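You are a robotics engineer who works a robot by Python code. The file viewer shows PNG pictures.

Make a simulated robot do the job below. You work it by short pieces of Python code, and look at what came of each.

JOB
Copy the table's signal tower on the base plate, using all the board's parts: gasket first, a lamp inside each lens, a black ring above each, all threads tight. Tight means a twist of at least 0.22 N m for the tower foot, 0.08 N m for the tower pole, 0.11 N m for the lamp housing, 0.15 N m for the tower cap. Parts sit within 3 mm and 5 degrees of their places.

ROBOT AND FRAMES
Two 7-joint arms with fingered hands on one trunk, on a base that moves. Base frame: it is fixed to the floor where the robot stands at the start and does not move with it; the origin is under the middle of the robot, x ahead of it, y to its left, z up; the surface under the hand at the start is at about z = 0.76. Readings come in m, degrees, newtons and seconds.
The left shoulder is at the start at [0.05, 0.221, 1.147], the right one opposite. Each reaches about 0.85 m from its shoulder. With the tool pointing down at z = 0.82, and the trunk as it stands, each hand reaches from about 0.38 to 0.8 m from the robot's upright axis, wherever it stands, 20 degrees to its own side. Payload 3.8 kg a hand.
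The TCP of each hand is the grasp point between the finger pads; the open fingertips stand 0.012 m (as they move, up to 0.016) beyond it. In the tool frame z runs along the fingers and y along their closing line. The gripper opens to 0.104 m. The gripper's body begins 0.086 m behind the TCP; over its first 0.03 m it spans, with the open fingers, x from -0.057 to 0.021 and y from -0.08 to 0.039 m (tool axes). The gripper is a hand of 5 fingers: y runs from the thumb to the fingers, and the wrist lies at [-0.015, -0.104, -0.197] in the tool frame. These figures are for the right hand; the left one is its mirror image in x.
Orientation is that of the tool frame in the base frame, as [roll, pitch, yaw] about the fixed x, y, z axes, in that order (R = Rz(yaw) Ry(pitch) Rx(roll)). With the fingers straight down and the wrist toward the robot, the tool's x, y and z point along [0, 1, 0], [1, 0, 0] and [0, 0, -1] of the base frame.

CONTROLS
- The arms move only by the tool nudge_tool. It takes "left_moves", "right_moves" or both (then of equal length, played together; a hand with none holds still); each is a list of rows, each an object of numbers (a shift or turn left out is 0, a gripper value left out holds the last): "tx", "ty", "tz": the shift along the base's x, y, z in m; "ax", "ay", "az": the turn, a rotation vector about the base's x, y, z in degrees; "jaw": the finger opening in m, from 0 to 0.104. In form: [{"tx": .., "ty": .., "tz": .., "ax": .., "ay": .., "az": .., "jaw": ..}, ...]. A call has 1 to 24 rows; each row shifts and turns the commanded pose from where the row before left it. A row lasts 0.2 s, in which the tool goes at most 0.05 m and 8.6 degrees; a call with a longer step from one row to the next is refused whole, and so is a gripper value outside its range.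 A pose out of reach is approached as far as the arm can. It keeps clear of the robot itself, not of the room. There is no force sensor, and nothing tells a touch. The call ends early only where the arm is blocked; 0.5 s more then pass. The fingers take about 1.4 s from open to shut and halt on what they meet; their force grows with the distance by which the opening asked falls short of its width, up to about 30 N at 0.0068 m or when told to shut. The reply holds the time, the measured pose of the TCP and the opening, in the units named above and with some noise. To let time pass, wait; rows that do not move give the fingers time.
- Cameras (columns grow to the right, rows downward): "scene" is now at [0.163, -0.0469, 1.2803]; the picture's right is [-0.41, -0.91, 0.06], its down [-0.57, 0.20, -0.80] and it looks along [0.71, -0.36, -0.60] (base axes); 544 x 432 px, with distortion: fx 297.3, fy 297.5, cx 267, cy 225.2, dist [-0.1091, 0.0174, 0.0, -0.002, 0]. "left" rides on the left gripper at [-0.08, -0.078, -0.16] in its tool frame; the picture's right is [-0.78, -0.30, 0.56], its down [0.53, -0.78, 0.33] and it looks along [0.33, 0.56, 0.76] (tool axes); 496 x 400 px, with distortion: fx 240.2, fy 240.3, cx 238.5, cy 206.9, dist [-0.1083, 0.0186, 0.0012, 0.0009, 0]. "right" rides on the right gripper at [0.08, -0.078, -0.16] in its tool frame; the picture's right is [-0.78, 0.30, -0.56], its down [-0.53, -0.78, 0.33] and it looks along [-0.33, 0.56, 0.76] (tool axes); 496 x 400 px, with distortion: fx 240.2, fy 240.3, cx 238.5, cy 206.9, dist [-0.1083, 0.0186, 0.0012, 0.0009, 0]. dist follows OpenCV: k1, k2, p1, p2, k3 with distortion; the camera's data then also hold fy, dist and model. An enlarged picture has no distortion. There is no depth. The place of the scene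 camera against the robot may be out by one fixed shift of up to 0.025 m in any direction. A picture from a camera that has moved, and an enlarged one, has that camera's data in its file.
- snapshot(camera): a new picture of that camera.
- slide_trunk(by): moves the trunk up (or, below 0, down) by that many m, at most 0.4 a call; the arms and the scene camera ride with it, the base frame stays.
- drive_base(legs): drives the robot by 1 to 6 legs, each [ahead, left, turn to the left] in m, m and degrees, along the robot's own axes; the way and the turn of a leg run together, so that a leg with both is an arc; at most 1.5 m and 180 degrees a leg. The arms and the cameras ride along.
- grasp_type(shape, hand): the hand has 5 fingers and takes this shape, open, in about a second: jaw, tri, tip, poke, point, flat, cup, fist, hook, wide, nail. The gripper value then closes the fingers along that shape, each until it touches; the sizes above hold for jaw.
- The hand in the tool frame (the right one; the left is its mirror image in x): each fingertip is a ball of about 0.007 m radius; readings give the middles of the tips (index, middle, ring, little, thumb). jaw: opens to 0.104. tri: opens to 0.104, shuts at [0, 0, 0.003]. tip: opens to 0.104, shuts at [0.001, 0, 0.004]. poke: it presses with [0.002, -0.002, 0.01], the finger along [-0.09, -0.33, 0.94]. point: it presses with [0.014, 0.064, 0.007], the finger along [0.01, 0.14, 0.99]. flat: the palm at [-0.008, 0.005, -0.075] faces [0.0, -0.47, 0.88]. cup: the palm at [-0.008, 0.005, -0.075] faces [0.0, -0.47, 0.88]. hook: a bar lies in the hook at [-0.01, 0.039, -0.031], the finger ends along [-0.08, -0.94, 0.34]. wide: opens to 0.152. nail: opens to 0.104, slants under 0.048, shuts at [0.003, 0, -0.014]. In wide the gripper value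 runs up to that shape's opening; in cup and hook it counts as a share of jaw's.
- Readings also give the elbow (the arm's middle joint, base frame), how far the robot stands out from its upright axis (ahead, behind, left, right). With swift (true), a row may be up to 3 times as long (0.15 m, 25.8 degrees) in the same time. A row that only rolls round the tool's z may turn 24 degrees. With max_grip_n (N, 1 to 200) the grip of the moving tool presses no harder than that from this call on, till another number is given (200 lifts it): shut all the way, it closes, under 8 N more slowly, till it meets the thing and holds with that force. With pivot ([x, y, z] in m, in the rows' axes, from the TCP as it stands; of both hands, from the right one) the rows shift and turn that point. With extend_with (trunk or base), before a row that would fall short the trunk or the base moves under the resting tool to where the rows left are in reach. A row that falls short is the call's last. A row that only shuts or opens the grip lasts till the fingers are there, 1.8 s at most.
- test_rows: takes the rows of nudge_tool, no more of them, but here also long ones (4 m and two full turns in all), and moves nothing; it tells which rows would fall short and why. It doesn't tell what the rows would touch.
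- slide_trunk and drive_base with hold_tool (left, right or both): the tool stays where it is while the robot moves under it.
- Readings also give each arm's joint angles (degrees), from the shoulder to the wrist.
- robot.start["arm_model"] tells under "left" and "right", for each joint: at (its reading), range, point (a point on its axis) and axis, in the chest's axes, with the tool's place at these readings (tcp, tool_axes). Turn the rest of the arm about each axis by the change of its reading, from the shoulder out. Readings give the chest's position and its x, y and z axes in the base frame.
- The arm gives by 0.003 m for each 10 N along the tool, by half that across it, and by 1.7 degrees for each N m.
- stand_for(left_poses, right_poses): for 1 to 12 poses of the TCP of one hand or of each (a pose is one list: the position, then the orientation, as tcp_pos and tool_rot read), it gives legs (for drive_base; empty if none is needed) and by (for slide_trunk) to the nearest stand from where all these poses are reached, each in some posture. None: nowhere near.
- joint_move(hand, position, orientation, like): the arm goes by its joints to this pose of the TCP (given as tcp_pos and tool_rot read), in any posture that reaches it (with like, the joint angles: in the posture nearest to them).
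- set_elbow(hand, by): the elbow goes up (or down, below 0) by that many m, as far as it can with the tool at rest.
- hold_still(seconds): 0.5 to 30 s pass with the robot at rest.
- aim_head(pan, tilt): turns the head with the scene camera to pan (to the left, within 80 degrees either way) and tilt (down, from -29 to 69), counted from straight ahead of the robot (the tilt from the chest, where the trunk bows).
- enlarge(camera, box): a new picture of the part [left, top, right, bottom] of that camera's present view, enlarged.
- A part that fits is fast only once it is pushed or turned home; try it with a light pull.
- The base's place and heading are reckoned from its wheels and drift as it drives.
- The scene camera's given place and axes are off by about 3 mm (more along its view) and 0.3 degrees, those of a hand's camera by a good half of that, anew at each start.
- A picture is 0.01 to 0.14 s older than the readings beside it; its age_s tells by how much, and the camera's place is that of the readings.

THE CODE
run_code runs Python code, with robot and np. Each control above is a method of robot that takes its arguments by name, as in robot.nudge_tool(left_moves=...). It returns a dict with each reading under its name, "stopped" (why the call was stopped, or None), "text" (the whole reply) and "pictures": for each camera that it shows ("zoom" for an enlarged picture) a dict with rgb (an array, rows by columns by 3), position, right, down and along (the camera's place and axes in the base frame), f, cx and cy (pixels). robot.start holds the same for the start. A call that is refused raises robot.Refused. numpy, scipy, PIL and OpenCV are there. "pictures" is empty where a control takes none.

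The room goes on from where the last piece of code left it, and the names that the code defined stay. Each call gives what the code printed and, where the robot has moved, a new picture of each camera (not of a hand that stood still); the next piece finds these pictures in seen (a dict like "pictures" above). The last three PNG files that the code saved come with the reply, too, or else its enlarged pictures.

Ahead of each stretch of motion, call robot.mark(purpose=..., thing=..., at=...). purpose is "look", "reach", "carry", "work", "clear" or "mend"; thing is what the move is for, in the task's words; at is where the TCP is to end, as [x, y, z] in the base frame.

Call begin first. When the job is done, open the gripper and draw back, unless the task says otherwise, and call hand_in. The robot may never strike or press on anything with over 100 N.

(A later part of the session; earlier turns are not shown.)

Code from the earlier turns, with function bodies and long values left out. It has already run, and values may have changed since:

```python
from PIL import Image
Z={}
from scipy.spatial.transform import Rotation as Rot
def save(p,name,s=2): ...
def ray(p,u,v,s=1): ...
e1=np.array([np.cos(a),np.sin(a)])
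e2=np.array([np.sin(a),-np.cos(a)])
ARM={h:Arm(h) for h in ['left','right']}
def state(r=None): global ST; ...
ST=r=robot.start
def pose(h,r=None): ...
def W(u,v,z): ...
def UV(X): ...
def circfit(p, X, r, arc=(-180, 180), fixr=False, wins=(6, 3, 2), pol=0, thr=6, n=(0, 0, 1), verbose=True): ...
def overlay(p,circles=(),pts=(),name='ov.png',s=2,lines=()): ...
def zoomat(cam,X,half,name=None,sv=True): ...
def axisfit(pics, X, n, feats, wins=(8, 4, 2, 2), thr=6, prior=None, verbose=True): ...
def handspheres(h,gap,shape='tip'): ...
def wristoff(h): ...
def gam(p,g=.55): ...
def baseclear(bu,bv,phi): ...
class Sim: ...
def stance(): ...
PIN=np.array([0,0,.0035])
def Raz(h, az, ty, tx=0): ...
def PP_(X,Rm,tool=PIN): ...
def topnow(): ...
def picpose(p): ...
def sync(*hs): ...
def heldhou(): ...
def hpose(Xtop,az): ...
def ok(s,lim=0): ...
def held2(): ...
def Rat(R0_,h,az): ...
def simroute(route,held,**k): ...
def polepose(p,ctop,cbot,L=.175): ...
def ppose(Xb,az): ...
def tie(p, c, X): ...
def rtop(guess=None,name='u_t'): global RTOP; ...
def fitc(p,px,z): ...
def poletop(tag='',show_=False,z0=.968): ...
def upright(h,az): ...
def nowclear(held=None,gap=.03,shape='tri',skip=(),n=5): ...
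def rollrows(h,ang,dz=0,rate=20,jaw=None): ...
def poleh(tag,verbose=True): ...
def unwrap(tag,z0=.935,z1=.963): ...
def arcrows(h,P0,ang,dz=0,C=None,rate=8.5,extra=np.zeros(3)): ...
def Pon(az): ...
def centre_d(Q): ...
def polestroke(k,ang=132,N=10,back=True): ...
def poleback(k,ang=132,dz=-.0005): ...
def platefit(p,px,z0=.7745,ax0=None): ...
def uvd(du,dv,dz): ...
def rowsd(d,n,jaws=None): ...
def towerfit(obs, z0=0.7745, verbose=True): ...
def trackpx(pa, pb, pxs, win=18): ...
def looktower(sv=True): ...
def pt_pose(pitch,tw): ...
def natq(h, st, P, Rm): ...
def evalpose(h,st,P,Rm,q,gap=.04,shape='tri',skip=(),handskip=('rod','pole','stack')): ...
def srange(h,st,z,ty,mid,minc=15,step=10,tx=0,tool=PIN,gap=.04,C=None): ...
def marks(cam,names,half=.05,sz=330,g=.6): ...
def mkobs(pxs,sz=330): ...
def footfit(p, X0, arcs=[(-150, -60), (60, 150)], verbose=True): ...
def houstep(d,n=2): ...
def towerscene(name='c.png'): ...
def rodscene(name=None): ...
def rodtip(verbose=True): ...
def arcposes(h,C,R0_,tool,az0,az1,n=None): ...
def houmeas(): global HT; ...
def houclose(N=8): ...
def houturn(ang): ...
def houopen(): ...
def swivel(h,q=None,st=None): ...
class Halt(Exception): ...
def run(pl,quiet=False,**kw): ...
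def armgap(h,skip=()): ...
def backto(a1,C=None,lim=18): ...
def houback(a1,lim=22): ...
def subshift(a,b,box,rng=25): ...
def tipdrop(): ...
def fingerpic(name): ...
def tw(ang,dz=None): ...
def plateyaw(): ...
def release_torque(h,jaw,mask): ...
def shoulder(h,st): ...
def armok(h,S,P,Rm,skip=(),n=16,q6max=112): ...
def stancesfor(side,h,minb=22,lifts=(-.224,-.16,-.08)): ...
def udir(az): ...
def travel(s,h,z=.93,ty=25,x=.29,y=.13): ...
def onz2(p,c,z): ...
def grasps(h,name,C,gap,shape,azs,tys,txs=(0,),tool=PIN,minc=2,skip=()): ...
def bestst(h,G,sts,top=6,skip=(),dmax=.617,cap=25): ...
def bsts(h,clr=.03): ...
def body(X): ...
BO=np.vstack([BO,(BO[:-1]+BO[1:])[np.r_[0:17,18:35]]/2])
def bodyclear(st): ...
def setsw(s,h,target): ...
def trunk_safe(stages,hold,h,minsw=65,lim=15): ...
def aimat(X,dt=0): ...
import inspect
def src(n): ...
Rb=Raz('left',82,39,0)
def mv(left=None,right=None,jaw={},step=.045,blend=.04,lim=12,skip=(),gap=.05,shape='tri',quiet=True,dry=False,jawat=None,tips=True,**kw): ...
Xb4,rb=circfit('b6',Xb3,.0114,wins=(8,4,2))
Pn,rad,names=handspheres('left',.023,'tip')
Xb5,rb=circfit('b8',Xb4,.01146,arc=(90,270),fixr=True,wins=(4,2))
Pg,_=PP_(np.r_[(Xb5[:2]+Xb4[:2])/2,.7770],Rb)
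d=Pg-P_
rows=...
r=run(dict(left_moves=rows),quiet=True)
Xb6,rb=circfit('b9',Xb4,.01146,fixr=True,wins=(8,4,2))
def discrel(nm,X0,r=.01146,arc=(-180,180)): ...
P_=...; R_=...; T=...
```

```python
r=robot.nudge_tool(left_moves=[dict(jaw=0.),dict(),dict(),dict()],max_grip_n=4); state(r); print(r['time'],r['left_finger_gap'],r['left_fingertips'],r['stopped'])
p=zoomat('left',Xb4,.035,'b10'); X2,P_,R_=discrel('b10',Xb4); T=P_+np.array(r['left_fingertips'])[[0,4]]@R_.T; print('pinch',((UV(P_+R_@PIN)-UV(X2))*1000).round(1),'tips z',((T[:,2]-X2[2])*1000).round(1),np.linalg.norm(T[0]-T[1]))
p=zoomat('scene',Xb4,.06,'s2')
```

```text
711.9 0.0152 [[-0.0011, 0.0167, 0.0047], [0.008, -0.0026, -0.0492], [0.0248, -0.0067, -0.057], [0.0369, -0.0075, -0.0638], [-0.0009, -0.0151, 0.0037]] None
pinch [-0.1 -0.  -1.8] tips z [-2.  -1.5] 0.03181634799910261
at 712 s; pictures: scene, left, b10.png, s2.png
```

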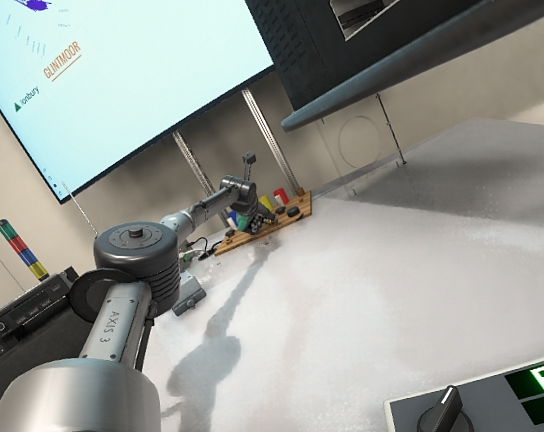

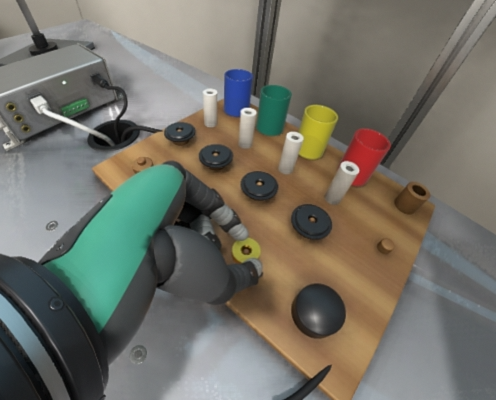

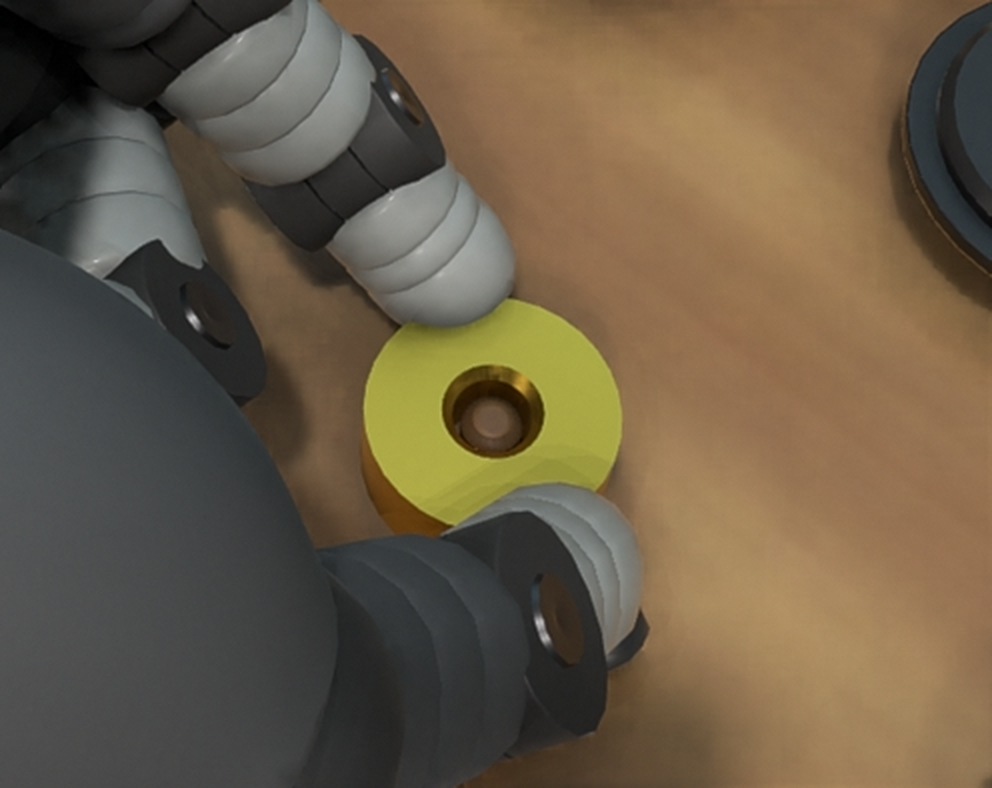

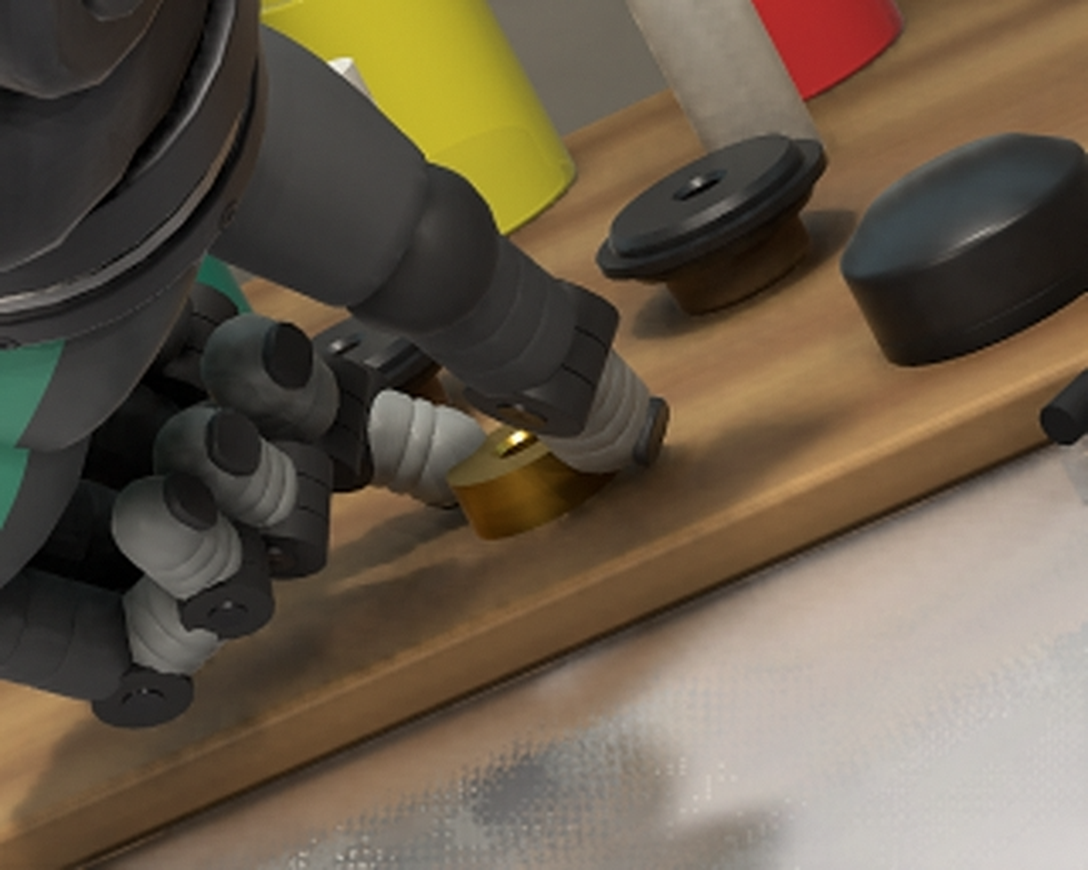

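```python
robot.mark(purpose='carry',thing='brass disc',at=W(.85,.44,.89).tolist())
r=run(dict(left_moves=rowsd(np.array([0,0,.004]),3)+rowsd(np.array([0,0,.004]),2)),quiet=True); print(r['time'],r['left_finger_gap'],r['left_fingertips'],UV(r['left_tcp_pos']))
p=zoomat('left',Xb4+[0,0,.006],.035,'b11'); X2,P_,R_=discrel('b11',Xb4+[0,0,.003]); T=P_+np.array(r['left_fingertips'])[[0,4]]@R_.T; print(UV(X2),'pinch',((UV(P_+R_@PIN)-UV(X2))*1000).round(1),'tips z',((T[:,2]-X2[2])*1000).round(1),np.linalg.norm(T[0]-T[1]))
p=zoomat('scene',Xb4,.06,'s3')
```

```text
713.4 0.0152 [[-0.0001, 0.0165, 0.0042], [0.0081, -0.003, -0.0535], [0.0249, -0.0064, -0.0608], [0.0376, -0.0071, -0.0671], [0.0009, -0.0151, 0.0029]] [0.8267 0.2273 0.786 ]
[0.828  0.2262 0.784 ] pinch [-0.1 -0.7 -1.4] tips z [-1.9 -1.5] 0.03164253466459354
at 713 s; pictures: scene, left, b11.png, s3.png
```

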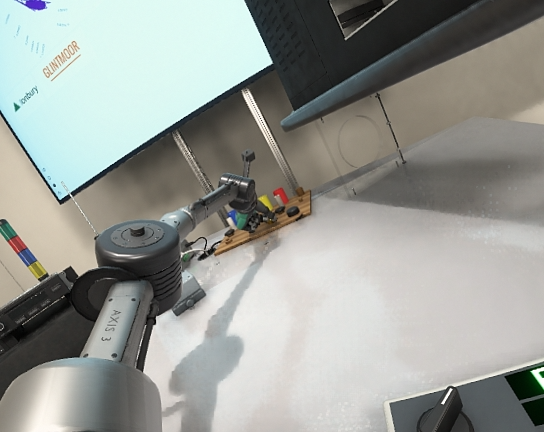

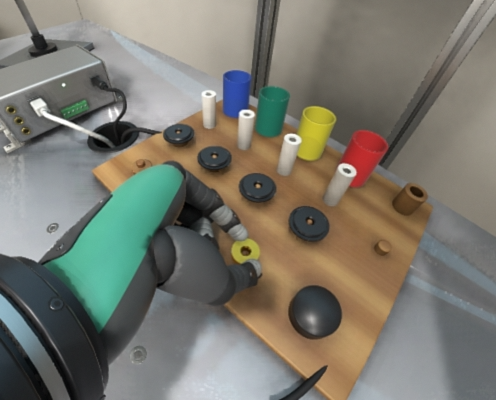

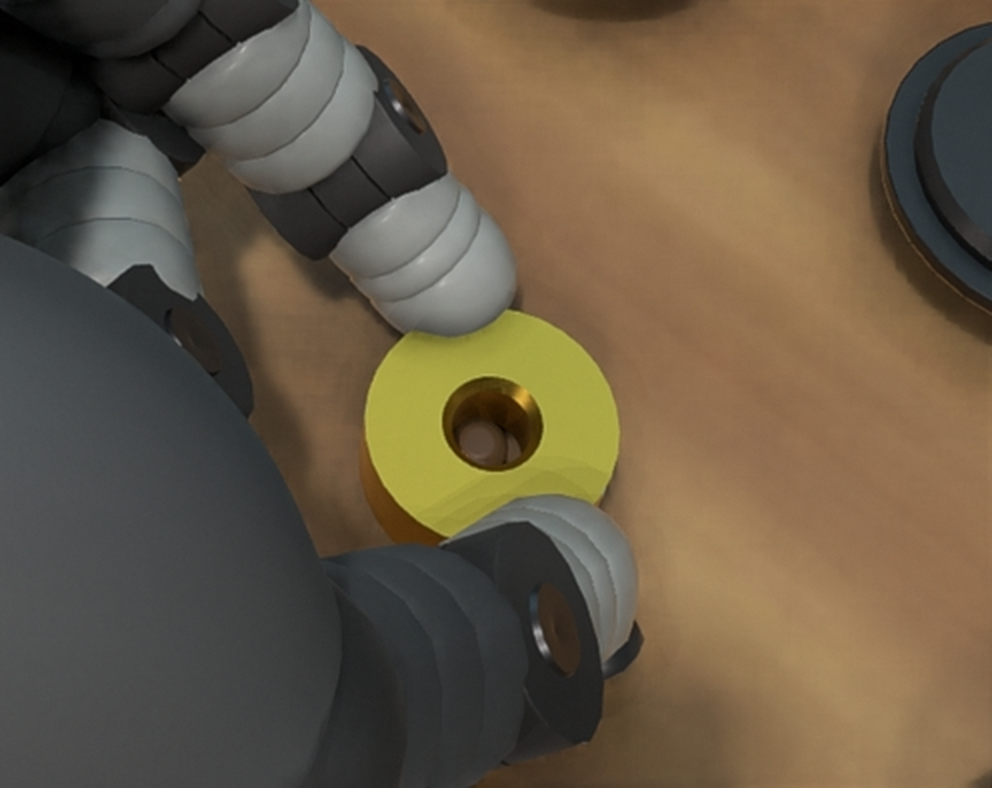

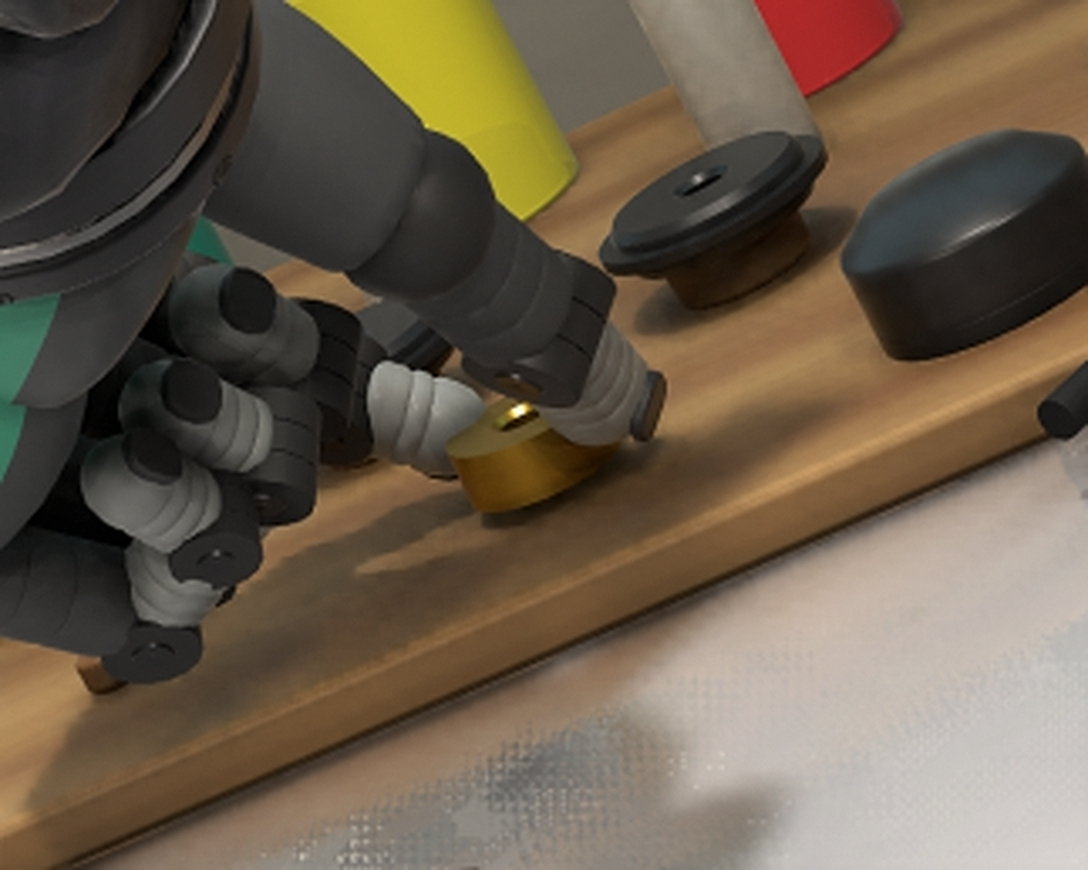

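```python
r=run(dict(left_moves=rowsd(np.array([0,0,.006]),3)+rowsd(np.array([0,0,.008]),2)),quiet=True); print(r['time'],r['left_finger_gap'],r['left_fingertips'],UV(r['left_tcp_pos']))
p=zoomat('left',Xb4+[0,0,.017],.035,'b12'); X2,P_,R_=discrel('b12',Xb4+[0,0,.017]); T=P_+np.array(r['left_fingertips'])[[0,4]]@R_.T; print(UV(X2),'pinch',((UV(P_+R_@PIN)-UV(X2))*1000).round(1),'tips z',((T[:,2]-X2[2])*1000).round(1),np.linalg.norm(T[0]-T[1]))
p=zoomat('scene',Xb4+[0,0,.01],.06,'s4')
```

```text
714.9 0.0049 [[-0.0009, 0.0108, 0.0036], [0.0092, -0.0039, -0.0477], [0.0244, -0.0071, -0.0548], [0.0362, -0.0092, -0.0617], [0.0, -0.0086, 0.0031]] [0.827  0.2287 0.7987]
[0.8282 0.2241 0.7995] pinch [-0.4  1.3 -4.4] tips z [-3.9 -4. ] 0.01942730037859091
at 715 s; pictures: scene, left, b12.png, s4.png
```

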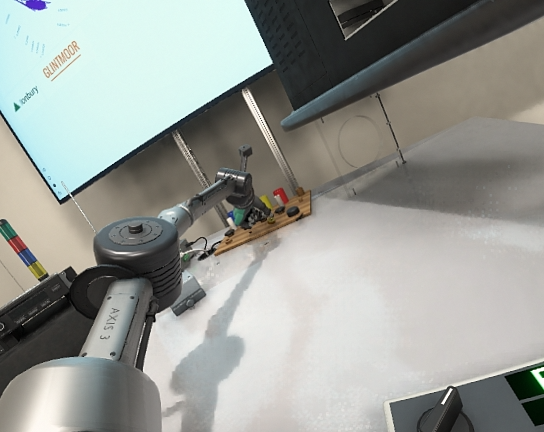

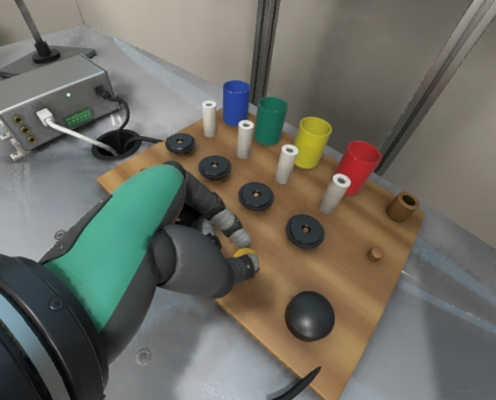

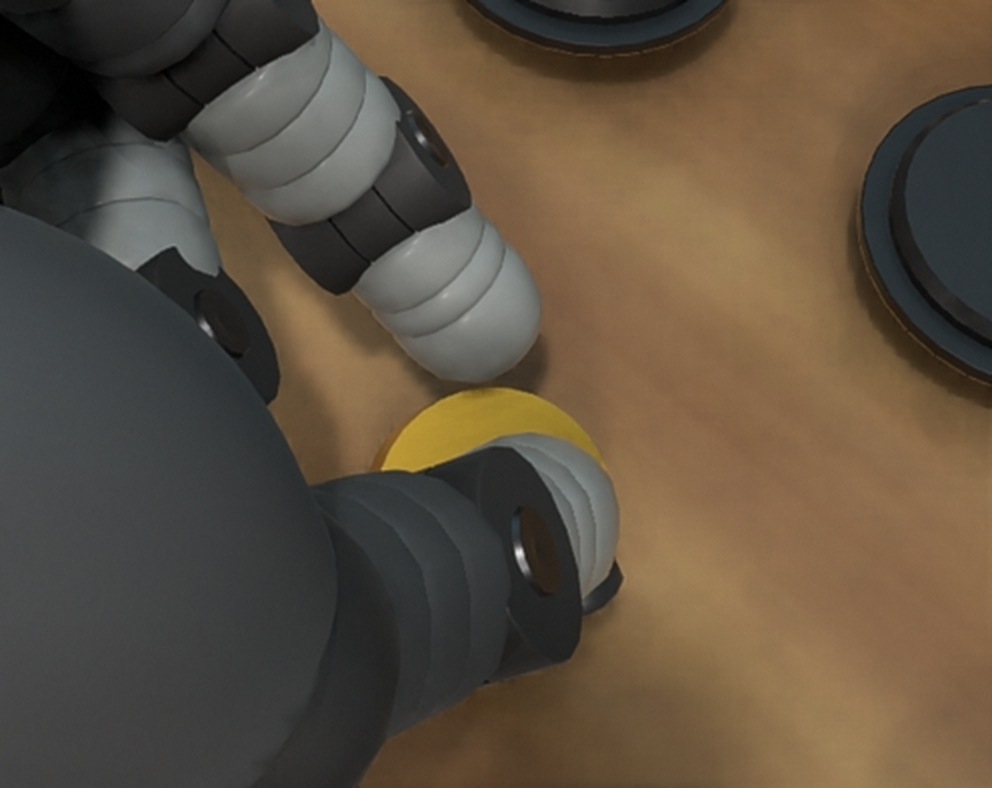

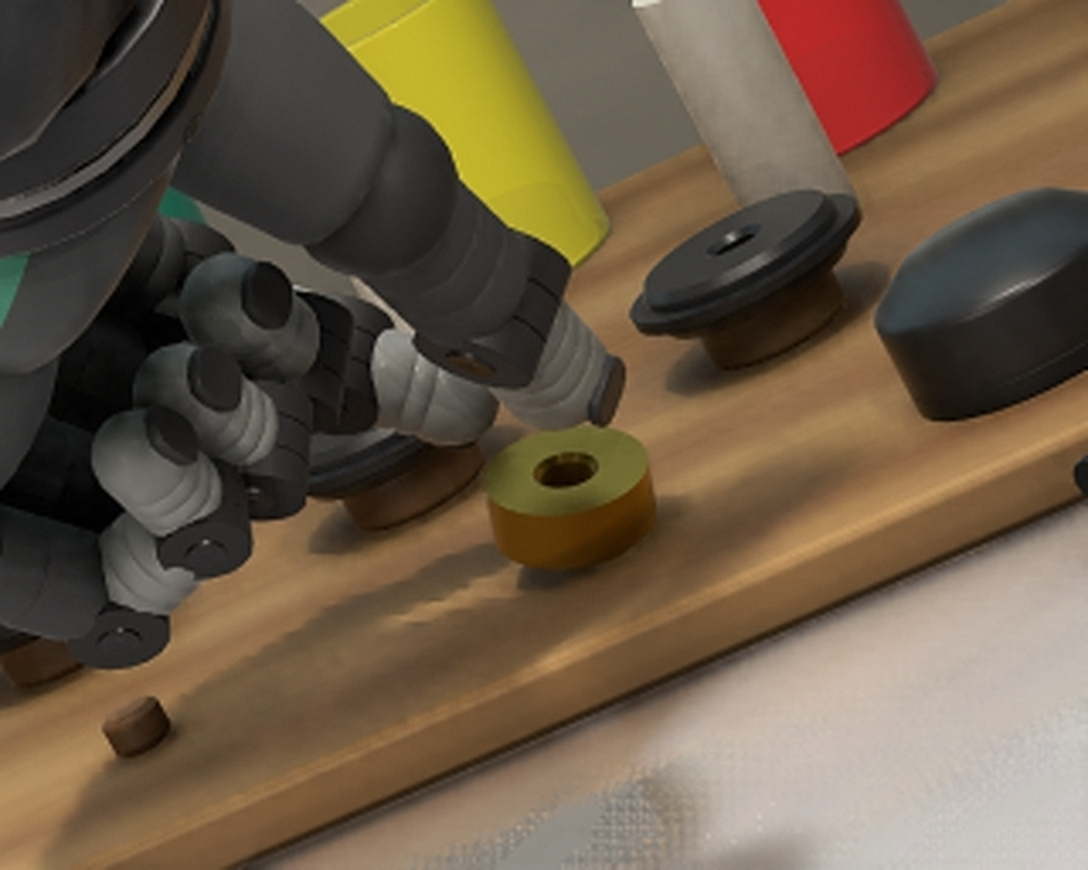

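```python
p=zoomat('scene',Xb4+[0,0,.002],.022,'s5'); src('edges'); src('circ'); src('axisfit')
```

```text
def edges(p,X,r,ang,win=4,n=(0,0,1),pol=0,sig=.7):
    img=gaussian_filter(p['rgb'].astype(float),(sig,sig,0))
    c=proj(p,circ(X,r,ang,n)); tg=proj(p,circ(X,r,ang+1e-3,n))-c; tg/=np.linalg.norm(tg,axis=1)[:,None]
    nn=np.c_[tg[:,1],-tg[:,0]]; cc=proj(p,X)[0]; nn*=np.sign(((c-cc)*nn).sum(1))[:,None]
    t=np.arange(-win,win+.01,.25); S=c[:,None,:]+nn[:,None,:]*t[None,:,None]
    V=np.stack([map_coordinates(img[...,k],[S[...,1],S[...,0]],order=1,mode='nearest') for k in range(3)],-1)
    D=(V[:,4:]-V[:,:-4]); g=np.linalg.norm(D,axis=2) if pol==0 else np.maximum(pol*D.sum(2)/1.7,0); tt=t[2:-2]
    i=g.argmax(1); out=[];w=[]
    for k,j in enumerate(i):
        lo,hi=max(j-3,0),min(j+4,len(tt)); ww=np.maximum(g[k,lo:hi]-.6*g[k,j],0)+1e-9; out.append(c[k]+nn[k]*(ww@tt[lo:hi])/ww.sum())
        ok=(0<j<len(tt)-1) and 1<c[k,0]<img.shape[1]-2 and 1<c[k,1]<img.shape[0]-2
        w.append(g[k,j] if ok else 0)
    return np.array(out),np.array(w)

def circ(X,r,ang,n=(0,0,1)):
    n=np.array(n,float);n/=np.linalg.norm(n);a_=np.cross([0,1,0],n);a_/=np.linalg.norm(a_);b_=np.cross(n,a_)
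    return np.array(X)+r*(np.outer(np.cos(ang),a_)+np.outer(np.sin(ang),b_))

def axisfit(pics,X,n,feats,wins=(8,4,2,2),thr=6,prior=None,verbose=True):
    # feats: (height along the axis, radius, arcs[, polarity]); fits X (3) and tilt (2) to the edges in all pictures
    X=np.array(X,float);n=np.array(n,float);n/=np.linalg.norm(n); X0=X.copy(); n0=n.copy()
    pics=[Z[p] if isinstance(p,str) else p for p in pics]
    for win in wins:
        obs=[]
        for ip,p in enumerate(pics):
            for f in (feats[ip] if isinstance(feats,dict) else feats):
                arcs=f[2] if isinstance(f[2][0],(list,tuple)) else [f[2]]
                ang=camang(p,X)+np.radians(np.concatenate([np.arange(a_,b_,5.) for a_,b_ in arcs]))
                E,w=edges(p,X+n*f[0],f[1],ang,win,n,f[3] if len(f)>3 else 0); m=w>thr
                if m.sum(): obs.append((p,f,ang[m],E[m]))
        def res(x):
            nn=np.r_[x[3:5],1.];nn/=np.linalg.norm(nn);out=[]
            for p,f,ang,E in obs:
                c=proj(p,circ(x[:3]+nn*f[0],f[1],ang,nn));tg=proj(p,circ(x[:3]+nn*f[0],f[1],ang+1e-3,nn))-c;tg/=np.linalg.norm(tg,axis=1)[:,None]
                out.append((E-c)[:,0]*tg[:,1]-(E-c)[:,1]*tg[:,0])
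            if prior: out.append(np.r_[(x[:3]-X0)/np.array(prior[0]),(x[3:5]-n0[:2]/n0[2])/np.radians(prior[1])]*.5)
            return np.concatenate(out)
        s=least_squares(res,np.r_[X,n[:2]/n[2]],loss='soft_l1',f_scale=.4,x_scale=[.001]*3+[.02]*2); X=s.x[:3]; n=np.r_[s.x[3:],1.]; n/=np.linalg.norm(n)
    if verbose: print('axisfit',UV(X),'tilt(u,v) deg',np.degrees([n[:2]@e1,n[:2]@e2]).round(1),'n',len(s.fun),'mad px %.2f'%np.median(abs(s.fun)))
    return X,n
at 715 s; pictures: s5.png
```

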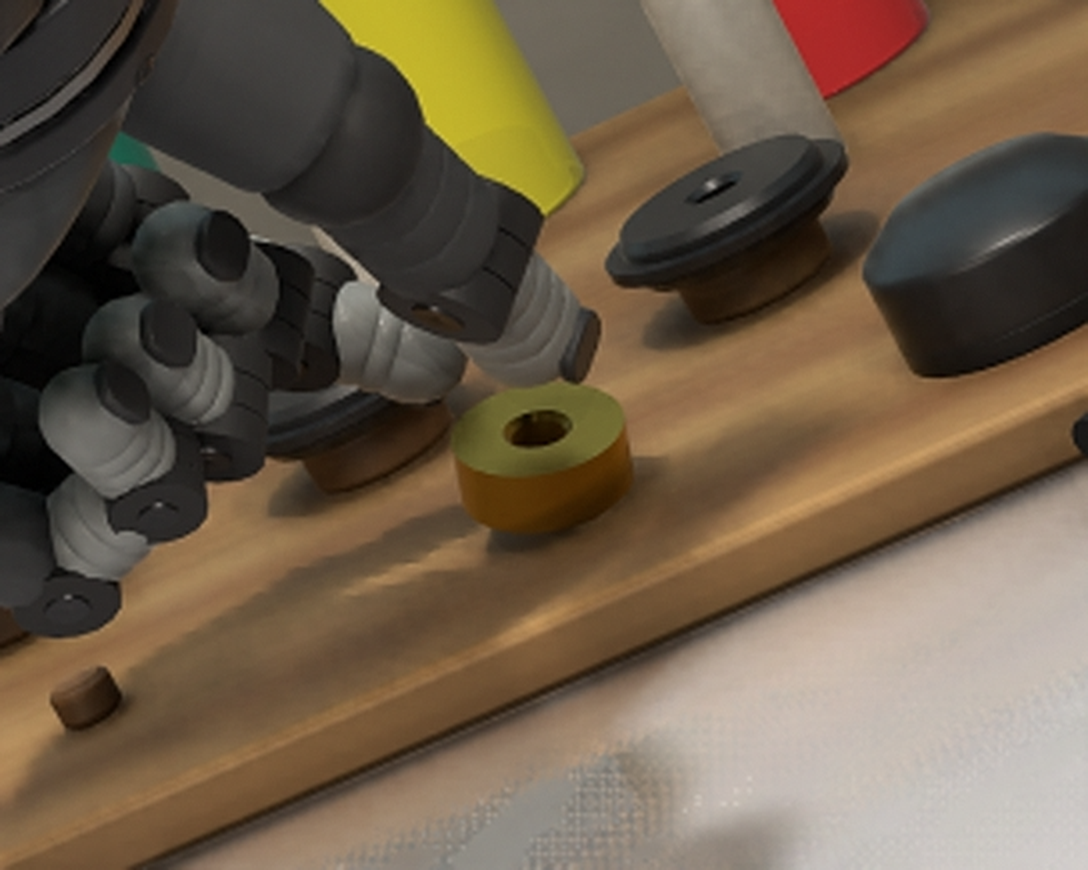

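```python
def shiftpic(p,d):
    p=dict(Z[p] if isinstance(p,str) else p); p['position']=p['position']+d; return p
Xr=np.r_[W(.8274,.2256,0)[:2],.7817]
o,dr=ray(Z['s1'],522,441,2); off=Xr-(o+dr*((Xr-o)@dr)); print('scene offset',off*1000)
X0_,n0_=axisfit([shiftpic('s1',off)],Xr,[0,0,1],[(0,.01146,(-90,120)),(-.0085,.01146,(-70,70))],wins=(3,2,2),prior=([.002,.002,.002],5))
off=off+(Xr-X0_); ps=shiftpic('s5',off); o,dr=ray(ps,538,429,2); X1=o+dr*((Xr-o)@dr)
n1=uvd(.3,.15,1); n1/=np.linalg.norm(n1)
X1,n1=axisfit([ps],X1,n1,[(0,.01146,(-180,180)),(-.0085,.01146,(-70,70))],wins=(5,3,2,2),prior=([.003,.003,.003],20))
X2,n2=axisfit([ps,Z['b12']],X1,n1,{0:[(0,.01146,(-180,180)),(-.0085,.01146,(-70,70))],1:[(0,.01146,(120,240))]},wins=(8,4,2,2),prior=([.003,.003,.003],20))
overlay(ps,circles=[(X2,.01146,n2),(X2-n2*.0085,.01146,n2)]); overlay('b12',circles=[(X2,.01146,n2),(X2-n2*.0085,.01146,n2)],name='ov2.png')
print('tilt',np.degrees(np.arccos(n2[2])),'towards az',np.degrees(np.arctan2(n2[:2]@e2,n2[:2]@e1)),'centre',UV(X2-n2*.00425))
y_=Rb[:,1]; print('closing line az',np.degrees(np.arctan2(y_[:2]@e2,y_[:2]@e1)))
```

```text
scene offset [ 2.7039 -1.2166 -1.5495]
axisfit [0.8285 0.2293 0.7825] tilt(u,v) deg [-0.3 -0.7] n 68 mad px 0.28
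axisfit [0.8309 0.2266 0.7849] tilt(u,v) deg [19.7 10.6] n 98 mad px 0.19
axisfit [0.8317 0.229  0.7856] tilt(u,v) deg [19.7 10.4] n 121 mad px 0.23
tilt 22.899965233264865 towards az 27.920030567226725 centre [0.8302 0.2283 0.7817]
closing line az -150.41288702123163
at 715 s; pictures: ov.png, ov2.png
```

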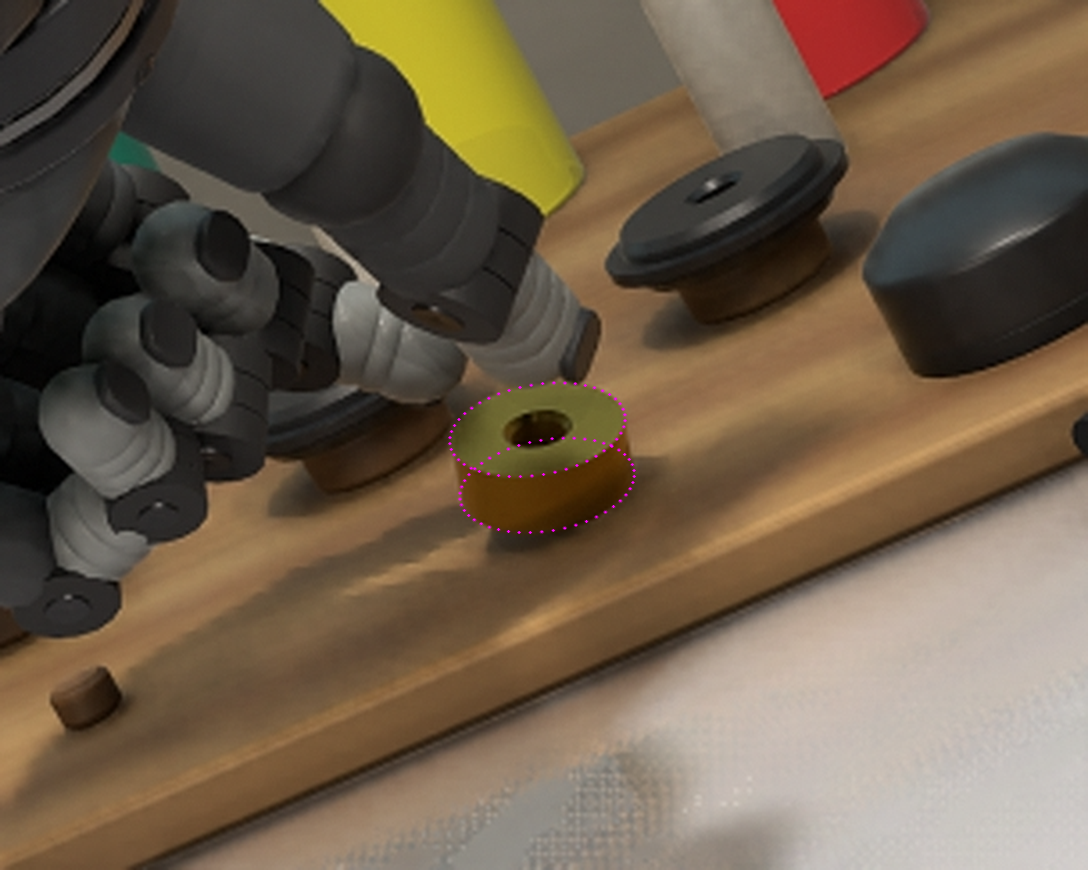

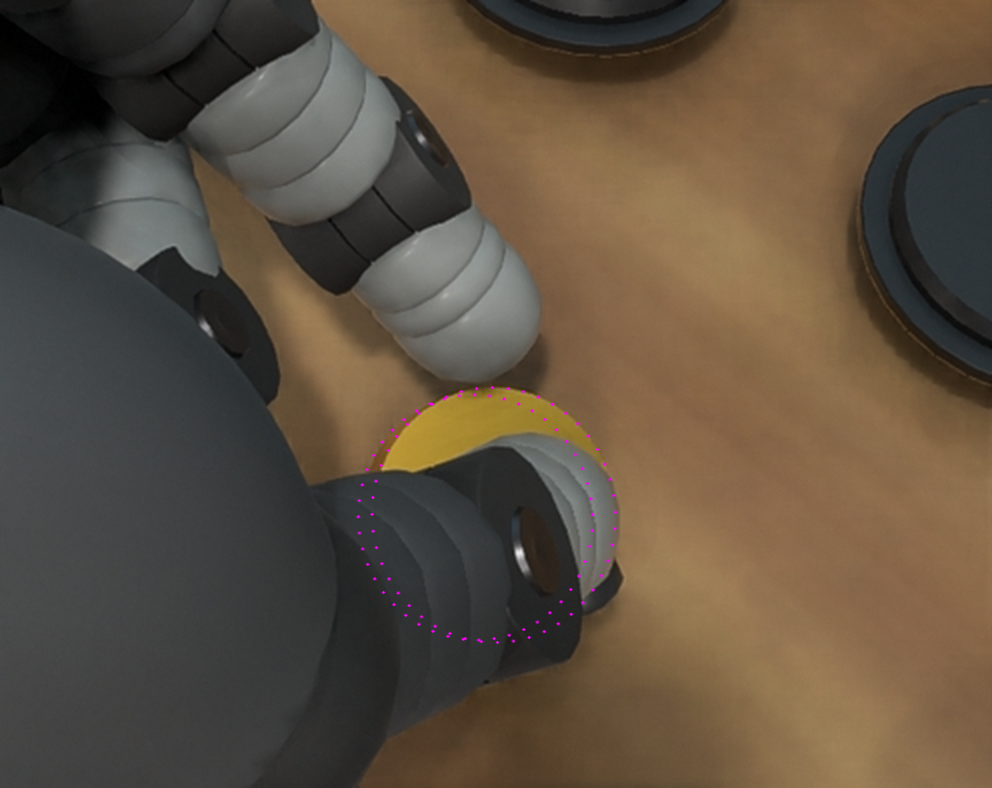

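```python
Xck,nck=X2.copy(),n2.copy()
print(BO.round(2).tolist()); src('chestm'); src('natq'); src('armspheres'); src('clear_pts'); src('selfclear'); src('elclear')
for h in ARM: print(h,np.round(ARM[h].lo if hasattr(ARM[h],'lo') else 0,0),vars(ARM[h]).keys())
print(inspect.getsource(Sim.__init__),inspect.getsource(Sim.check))
```

```text
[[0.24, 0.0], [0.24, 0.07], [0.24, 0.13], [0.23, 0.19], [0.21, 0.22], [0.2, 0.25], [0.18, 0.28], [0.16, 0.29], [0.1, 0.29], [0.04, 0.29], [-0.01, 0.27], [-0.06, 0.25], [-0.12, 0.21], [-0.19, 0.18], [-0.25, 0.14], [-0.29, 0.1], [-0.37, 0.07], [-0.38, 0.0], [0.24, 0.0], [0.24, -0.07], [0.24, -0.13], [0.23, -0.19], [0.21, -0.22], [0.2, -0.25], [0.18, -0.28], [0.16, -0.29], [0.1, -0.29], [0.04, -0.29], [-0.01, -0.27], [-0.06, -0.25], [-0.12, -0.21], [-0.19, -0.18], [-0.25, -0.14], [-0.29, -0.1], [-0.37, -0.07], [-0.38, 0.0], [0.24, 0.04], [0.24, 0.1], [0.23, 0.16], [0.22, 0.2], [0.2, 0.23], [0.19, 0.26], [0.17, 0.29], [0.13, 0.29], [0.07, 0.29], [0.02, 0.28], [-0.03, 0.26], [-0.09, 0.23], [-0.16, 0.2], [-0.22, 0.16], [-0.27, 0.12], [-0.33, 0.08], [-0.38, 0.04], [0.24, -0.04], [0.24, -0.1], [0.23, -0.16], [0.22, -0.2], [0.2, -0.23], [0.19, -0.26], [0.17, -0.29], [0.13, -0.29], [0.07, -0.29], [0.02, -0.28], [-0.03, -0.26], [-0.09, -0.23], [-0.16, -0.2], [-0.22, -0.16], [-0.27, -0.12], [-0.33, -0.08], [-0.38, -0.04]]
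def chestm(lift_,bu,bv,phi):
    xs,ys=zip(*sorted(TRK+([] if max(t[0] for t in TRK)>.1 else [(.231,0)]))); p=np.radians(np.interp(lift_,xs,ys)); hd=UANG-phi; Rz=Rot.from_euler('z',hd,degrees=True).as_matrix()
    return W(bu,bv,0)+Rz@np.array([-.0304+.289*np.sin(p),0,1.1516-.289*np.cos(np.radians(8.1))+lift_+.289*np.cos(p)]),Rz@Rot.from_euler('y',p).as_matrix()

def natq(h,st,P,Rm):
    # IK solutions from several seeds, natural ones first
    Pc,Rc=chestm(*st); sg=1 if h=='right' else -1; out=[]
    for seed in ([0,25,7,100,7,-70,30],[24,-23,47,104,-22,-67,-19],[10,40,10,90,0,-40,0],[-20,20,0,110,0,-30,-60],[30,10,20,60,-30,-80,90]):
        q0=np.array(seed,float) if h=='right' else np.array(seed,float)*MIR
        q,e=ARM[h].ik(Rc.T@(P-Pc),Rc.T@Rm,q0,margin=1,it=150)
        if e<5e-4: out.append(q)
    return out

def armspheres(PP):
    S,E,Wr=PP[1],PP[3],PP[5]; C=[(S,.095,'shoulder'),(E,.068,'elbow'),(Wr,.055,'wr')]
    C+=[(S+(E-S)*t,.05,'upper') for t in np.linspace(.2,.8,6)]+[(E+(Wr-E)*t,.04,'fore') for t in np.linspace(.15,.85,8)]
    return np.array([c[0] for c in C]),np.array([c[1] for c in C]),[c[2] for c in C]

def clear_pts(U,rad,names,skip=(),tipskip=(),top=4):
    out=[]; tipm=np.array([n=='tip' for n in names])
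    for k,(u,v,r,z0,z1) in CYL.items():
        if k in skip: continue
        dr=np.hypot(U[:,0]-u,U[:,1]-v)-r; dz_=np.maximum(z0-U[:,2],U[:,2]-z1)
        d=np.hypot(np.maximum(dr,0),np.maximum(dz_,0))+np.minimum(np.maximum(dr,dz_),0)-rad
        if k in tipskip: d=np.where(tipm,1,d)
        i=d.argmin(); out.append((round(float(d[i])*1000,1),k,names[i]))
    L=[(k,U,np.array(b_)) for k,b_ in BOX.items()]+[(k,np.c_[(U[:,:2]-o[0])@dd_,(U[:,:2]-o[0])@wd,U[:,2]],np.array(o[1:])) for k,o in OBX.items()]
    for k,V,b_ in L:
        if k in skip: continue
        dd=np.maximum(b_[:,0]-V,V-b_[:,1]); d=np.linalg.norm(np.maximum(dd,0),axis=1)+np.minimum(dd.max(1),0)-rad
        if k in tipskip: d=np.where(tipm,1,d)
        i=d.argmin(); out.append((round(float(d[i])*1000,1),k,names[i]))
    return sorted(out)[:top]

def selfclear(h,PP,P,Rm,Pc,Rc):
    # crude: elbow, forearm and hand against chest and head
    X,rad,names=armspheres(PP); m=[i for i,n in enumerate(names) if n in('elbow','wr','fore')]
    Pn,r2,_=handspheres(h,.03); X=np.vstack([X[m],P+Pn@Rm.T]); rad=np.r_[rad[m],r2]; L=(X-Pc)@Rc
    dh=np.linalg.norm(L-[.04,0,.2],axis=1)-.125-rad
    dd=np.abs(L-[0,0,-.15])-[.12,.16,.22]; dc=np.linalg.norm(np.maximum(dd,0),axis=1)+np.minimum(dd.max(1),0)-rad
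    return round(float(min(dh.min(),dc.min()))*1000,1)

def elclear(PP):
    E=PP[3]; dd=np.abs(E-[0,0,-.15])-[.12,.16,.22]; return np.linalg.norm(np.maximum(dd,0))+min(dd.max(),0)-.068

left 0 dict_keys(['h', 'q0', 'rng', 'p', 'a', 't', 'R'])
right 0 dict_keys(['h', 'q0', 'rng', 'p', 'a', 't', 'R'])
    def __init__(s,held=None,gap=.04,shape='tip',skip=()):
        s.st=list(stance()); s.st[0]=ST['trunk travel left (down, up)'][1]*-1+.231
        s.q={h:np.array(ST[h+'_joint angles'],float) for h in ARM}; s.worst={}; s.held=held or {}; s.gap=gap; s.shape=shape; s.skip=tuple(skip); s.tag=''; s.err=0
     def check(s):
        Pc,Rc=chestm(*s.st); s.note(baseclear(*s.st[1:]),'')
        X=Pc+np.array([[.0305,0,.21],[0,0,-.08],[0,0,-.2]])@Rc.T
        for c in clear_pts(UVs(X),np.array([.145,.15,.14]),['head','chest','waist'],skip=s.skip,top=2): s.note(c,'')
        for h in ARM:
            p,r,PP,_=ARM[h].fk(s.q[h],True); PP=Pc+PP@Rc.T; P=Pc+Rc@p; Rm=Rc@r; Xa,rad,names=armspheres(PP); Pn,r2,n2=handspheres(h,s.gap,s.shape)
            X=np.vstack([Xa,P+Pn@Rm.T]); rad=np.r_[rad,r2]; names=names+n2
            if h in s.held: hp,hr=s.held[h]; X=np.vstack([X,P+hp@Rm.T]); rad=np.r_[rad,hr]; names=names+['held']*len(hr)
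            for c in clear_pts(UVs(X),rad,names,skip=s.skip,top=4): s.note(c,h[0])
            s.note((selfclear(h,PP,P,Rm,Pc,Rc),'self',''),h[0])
at 715 s; pictures: none, as the robot has not moved
```

```python
for h in ARM: print(h,np.round(ARM[h].rng,0).tolist())
cand=[]
for lf in (-.224,-.18,-.12):
  for phi in range(10,91,8):
    for bv in np.arange(-.26,.1,.02):
        for bu in np.arange(-.05,-.42,-.005):
            if baseclear(bu,bv,phi)[0]>=20:
                st=(lf,round(float(bu),3),round(float(bv),3),phi); c=bodyclear(st); S=UV(shoulder('left',st))
                if c[0]>12: cand.append((round(float(np.linalg.norm(S-[.60,.1,.87])),3),st,S.round(3).tolist(),c)); break
cand.sort()
for c in cand[:25]: print(c)
```

```text
left [[-66.0, 170.0], [-23.0, 147.0], [-147.0, 147.0], [2.0, 144.0], [-164.0, 164.0], [-115.0, 115.0], [-172.0, 172.0]]
right [[-66.0, 170.0], [-23.0, 147.0], [-147.0, 147.0], [2.0, 144.0], [-164.0, 164.0], [-115.0, 115.0], [-172.0, 172.0]]
(0.613, (-0.224, -0.215, -0.1, 42), [0.046, -0.162, 0.869], (20.2, 'cab', 'base'))
(0.622, (-0.224, -0.255, -0.08, 50), [0.013, -0.105, 0.869], (21.3, 'cab', 'base'))
(0.623, (-0.224, -0.235, -0.08, 42), [0.026, -0.142, 0.869], (22.2, 'cab', 'base'))
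(0.629, (-0.224, -0.25, -0.06, 42), [0.011, -0.122, 0.869], (20.3, 'cab', 'base'))
(0.634, (-0.224, -0.21, -0.1, 34), [0.04, -0.198, 0.869], (16.1, 'screen', 'head'))
(0.635, (-0.224, -0.275, -0.06, 50), [-0.007, -0.085, 0.869], (21.7, 'cab', 'base'))
(0.639, (-0.224, -0.235, -0.06, 34), [0.015, -0.158, 0.869], (21.3, 'cab', 'base'))
(0.639, (-0.224, -0.225, -0.08, 34), [0.025, -0.178, 0.869], (23.9, 'cab', 'base'))
(0.641, (-0.224, -0.27, -0.04, 42), [-0.009, -0.102, 0.869], (23.7, 'cab', 'base'))
(0.643, (-0.18, -0.255, -0.08, 50), [-0.001, -0.121, 0.928], (21.3, 'cab', 'base'))
(0.644, (-0.224, -0.295, -0.06, 58), [-0.027, -0.048, 0.869], (22.6, 'cab', 'base'))
(0.645, (-0.224, -0.25, -0.04, 34), [0.0, -0.138, 0.869], (23.0, 'cab', 'base'))
(0.648, (-0.224, -0.26, -0.02, 34), [-0.01, -0.118, 0.869], (20.5, 'cab', 'base'))
(0.649, (-0.224, -0.305, -0.04, 58), [-0.037, -0.028, 0.869], (21.4, 'cab', 'base'))
(0.649, (-0.224, -0.3, -0.02, 50), [-0.032, -0.045, 0.869], (21.2, 'cab', 'base'))
(0.649, (-0.224, -0.295, -0.04, 50), [-0.027, -0.065, 0.869], (23.9, 'cab', 'base'))
(0.65, (-0.224, -0.285, -0.02, 42), [-0.024, -0.082, 0.869], (23.9, 'cab', 'base'))
(0.651, (-0.18, -0.25, -0.06, 42), [-0.004, -0.136, 0.928], (20.3, 'cab', 'base'))
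(0.654, (-0.224, -0.295, -0.0, 42), [-0.034, -0.062, 0.869], (20.2, 'cab', 'base'))
(0.655, (-0.224, -0.315, -0.02, 58), [-0.047, -0.008, 0.869], (20.2, 'cab', 'base'))
(0.655, (-0.224, -0.31, -0.0, 50), [-0.042, -0.025, 0.869], (23.1, 'cab', 'base'))
(0.655, (-0.224, -0.275, -0.0, 34), [-0.025, -0.098, 0.869], (23.4, 'cab', 'base'))
(0.655, (-0.18, -0.275, -0.06, 50), [-0.021, -0.101, 0.928], (21.7, 'cab', 'base'))
(0.656, (-0.224, -0.315, 0.02, 50), [-0.047, -0.005, 0.869], (20.4, 'cab', 'base'))
(0.657, (-0.224, -0.31, 0.06, 42), [-0.049, -0.002, 0.869], (20.0, 'cab', 'base'))
at 715 s; pictures: none, as the robot has not moved
```

```python
L=[]
for k,p in Z.items():
    s_=p.get('ST')
    if s_ is None: L.append((0,k,'')); continue
    if s_['time']<60: L.append((s_['time'],k,(p['cam'],s_['left_finger_gap'],s_['right_finger_gap'],np.array(s_['left_fingertips'])[[0,1,4]].tolist())))
for l in sorted(L,key=lambda x:x[0]): print(l)
import os; print(sorted(os.listdir('.'))[:200])
```

```text
(0, 'r_board', '')
(0, 'l_board', '')
(0, 's_board', '')
(0, 'r_b1', '')
(0, 'r_b2', '')
(0, 'r_b3', '')
(0, 's_t1', '')
(0, 's_t2', '')
(0, 'l_plate', '')
(0, 'r_plate', '')
(0, 'l_b1', '')
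(0, 'l_foot', '')
(0, 's_left', '')
(0, 's_right', '')
(0, 'l_base', '')
(0, 'r_far', '')
(0, 's_far', '')
(0, 'l1_near', '')
(0, 'l1_lens', '')
(0, 'l1_far', '')
(0, 'r_corner', '')
(0, 'l2_board', '')
(0, 'r_base', '')
(0, 's_base', '')
(0, 's_plate2', '')
(0, 'l_hand', '')
(0, 'l3_g', '')
(0, 'l3_b', '')
(0, 's_gap', '')
(0, 'l3_t', '')
(0, 't1', '')
(0, 't2', '')
(33.8, 'g_a', ('left', 0.0674, 0.1036, [[0.0001, 0.0424, 0.0033], [0.0092, -0.004, -0.0471], [-0.0001, -0.0425, 0.0016]]))
(35.8, 'g_b', ('left', 0.0674, 0.1036, [[0.0001, 0.0424, 0.0033], [0.0092, -0.004, -0.0471], [-0.0001, -0.0425, 0.0016]]))
(38.1, 'g_c', ('left', 0.05, 0.1036, [[-0.0001, 0.0316, 0.0034], [0.0092, -0.004, -0.0471], [0.0004, -0.0319, 0.0035]]))
(39.4, 'g_d', ('left', 0.0446, 0.1036, [[0.0009, 0.0302, 0.0041], [0.0087, -0.003, -0.0588], [0.0006, -0.0315, 0.0028]]))
(40.0, 'g_e', ('left', 0.0446, 0.1036, [[0.0009, 0.0302, 0.0041], [0.0087, -0.003, -0.0588], [0.0006, -0.0315, 0.0028]]))
(44.2, 'g_f', ('left', 0.0445, 0.1036, [[0.0009, 0.0302, 0.0041], [0.0087, -0.003, -0.0588], [0.0006, -0.0315, 0.0028]]))
(44.2, 'g_g', ('left', 0.0445, 0.1036, [[0.0009, 0.0302, 0.0041], [0.0087, -0.003, -0.0588], [0.0006, -0.0315, 0.0028]]))
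(44.2, 'c4', ('left', 0.0445, 0.1036, [[0.0009, 0.0302, 0.0041], [0.0087, -0.003, -0.0588], [0.0006, -0.0315, 0.0028]]))
(44.2, 'c3', ('left', 0.0445, 0.1036, [[0.0009, 0.0302, 0.0041], [0.0087, -0.003, -0.0588], [0.0006, -0.0315, 0.0028]]))
(45.2, 'g_h', ('left', 0.0445, 0.1036, [[0.0009, 0.0302, 0.0041], [0.0087, -0.003, -0.0588], [0.0006, -0.0315, 0.0028]]))
(45.2, 'g_i', ('left', 0.0445, 0.1036, [[0.0009, 0.0302, 0.0041], [0.0087, -0.003, -0.0588], [0.0006, -0.0315, 0.0028]]))
(46.3, 'g_j', ('left', 0.0446, 0.1036, [[0.0, 0.0292, 0.0039], [0.0087, -0.003, -0.0588], [0.0006, -0.0315, 0.0028]]))
(48.7, 'g_k', ('left', 0.0701, 0.1036, [[-0.0002, 0.0469, 0.003], [0.009, -0.0022, -0.0471], [-0.001, -0.0425, 0.0023]]))
(54.1, 'f_a', ('left', 0.0416, 0.1036, [[0.0006, 0.0292, 0.0038], [0.0088, -0.0034, -0.0467], [0.0004, -0.0294, 0.0021]]))
(54.1, 'f_far', ('left', 0.0416, 0.1036, [[0.0006, 0.0292, 0.0038], [0.0088, -0.0034, -0.0467], [0.0004, -0.0294, 0.0021]]))
(54.1, 'f_full', ('left', 0.0416, 0.1036, [[0.0006, 0.0292, 0.0038], [0.0088, -0.0034, -0.0467], [0.0004, -0.0294, 0.0021]]))
(55.2, 'f_b', ('left', 0.0416, 0.1036, [[0.0006, 0.0292, 0.0038], [0.0088, -0.0034, -0.0467], [0.0004, -0.0294, 0.0021]]))
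(56.7, 'f_c', ('left', 0.0208, 0.1036, [[0.0001, 0.0163, 0.0037], [0.0088, -0.0041, -0.0486], [-0.0014, -0.0169, 0.0029]]))
(57.9, 'f_d', ('left', 0.0192, 0.1036, [[0.0002, 0.0144, 0.004], [0.0083, -0.0032, -0.0579], [-0.0002, -0.0177, 0.0041]]))
['.link', '.mark', '.new', '.shown', 'L.png', 'S.png', 'a.png', 'b.png', 'b10.png', 'b11.png', 'b12.png', 'b2.png', 'b3.png', 'b4.png', 'b5.png', 'b6.png', 'b7.png', 'b8.png', 'b9.png', 'brd.png', 'c.png', 'cc.png', 'cl.png', 'cl2.png', 'cr.png', 'cr2.png', 'est.png', 'f_a.png', 'f_far.png', 'f_full.png', 'f_h.png', 'f_i.png', 'f_j.png', 'f_r.png', 'g_c.png', 'g_d.png', 'g_e.png', 'g_f.png', 'g_g.png', 'g_h.png', 'g_i.png', 'g_j.png', 'g_k.png', 'h_l.png', 'h_lz.png', 'h_r.png', 'h_rz.png', 'h_s.png', 'h_sz.png', 'l1_far.png', 'l1_lens.png', 'l1_near.png', 'l2_board.png', 'l3_b.png', 'l3_g.png', 'l3_t.png', 'l7.png', 'l7z.png', 'l8.png', 'l9.png', 'l_b1.png', 'l_base.png', 'l_bench.png', 'l_foot.png', 'l_hand.png', 'l_hand_o.png', 'l_plate.png', 'me.png', 'now.json', 'ov.png', 'ov2.png', 'p_a.png', 'p_b.png', 'p_c.png', 'p_d.png', 'p_e.png', 'p_f.png', 'p_i.png', 'pend.png', 'pics', 'printed.txt', 'q_a.png', 'q_b.png', 'q_c.png', 'q_d.png', 'q_g.png', 'q_h.png', 'q_j.png', 'q_k.png', 'r.png', 'r11.png', 'r12.png', 'r8.png', 'r_aisle.png', 'r_b1.png', 'r_b2.png', 'r_b3.png', 'r_base.png', 'r_bench.png', 'r_corner.png', 'r_far.png', 'r_plate.png', 's.png', 's0_left.png', 's0_right.png', 's0_scene.png', 's1.png', 's10.png', 's11.png', 's12.png', 's2.png', 's3.png', 's4.png', 's5.png', 's6.png', 's7.png', 's7z.png', 's8.png', 's9.png', 's_base.png', 's_far.png', 's_gap.png', 's_left.png', 's_plate2.png', 's_right.png', 's_t1.png', 's_t2.png', 't1.png', 't1o.png', 't2.png', 't2o.png', 'u_a.png', 'u_b.png', 'u_c.png', 'u_d.png', 'u_e.png',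 'u_s1.png']
at 715 s; pictures: none, as the robot has not moved
```

View g_e.png

```text
The path g_e.png is not an absolute path, it should start with `/`. Maybe you meant /g_e.png?
```

```python
Image.fromarray(np.hstack([Z['g_d']['rgb'],Z['g_e']['rgb']]) if Z['g_d']['rgb'].shape==Z['g_e']['rgb'].shape else Z['g_e']['rgb']).save('a.png')
p=zoomat('scene',W(.853,.165,.785),.02,'s6'); save(gam(p),'s6.png',2)
p=zoomat('left',W(.853,.165,.785),.02,'l6'); save(gam(p),'l6.png',2)
```

```text
at 715 s; pictures: a.png, s6.png, l6.png
```

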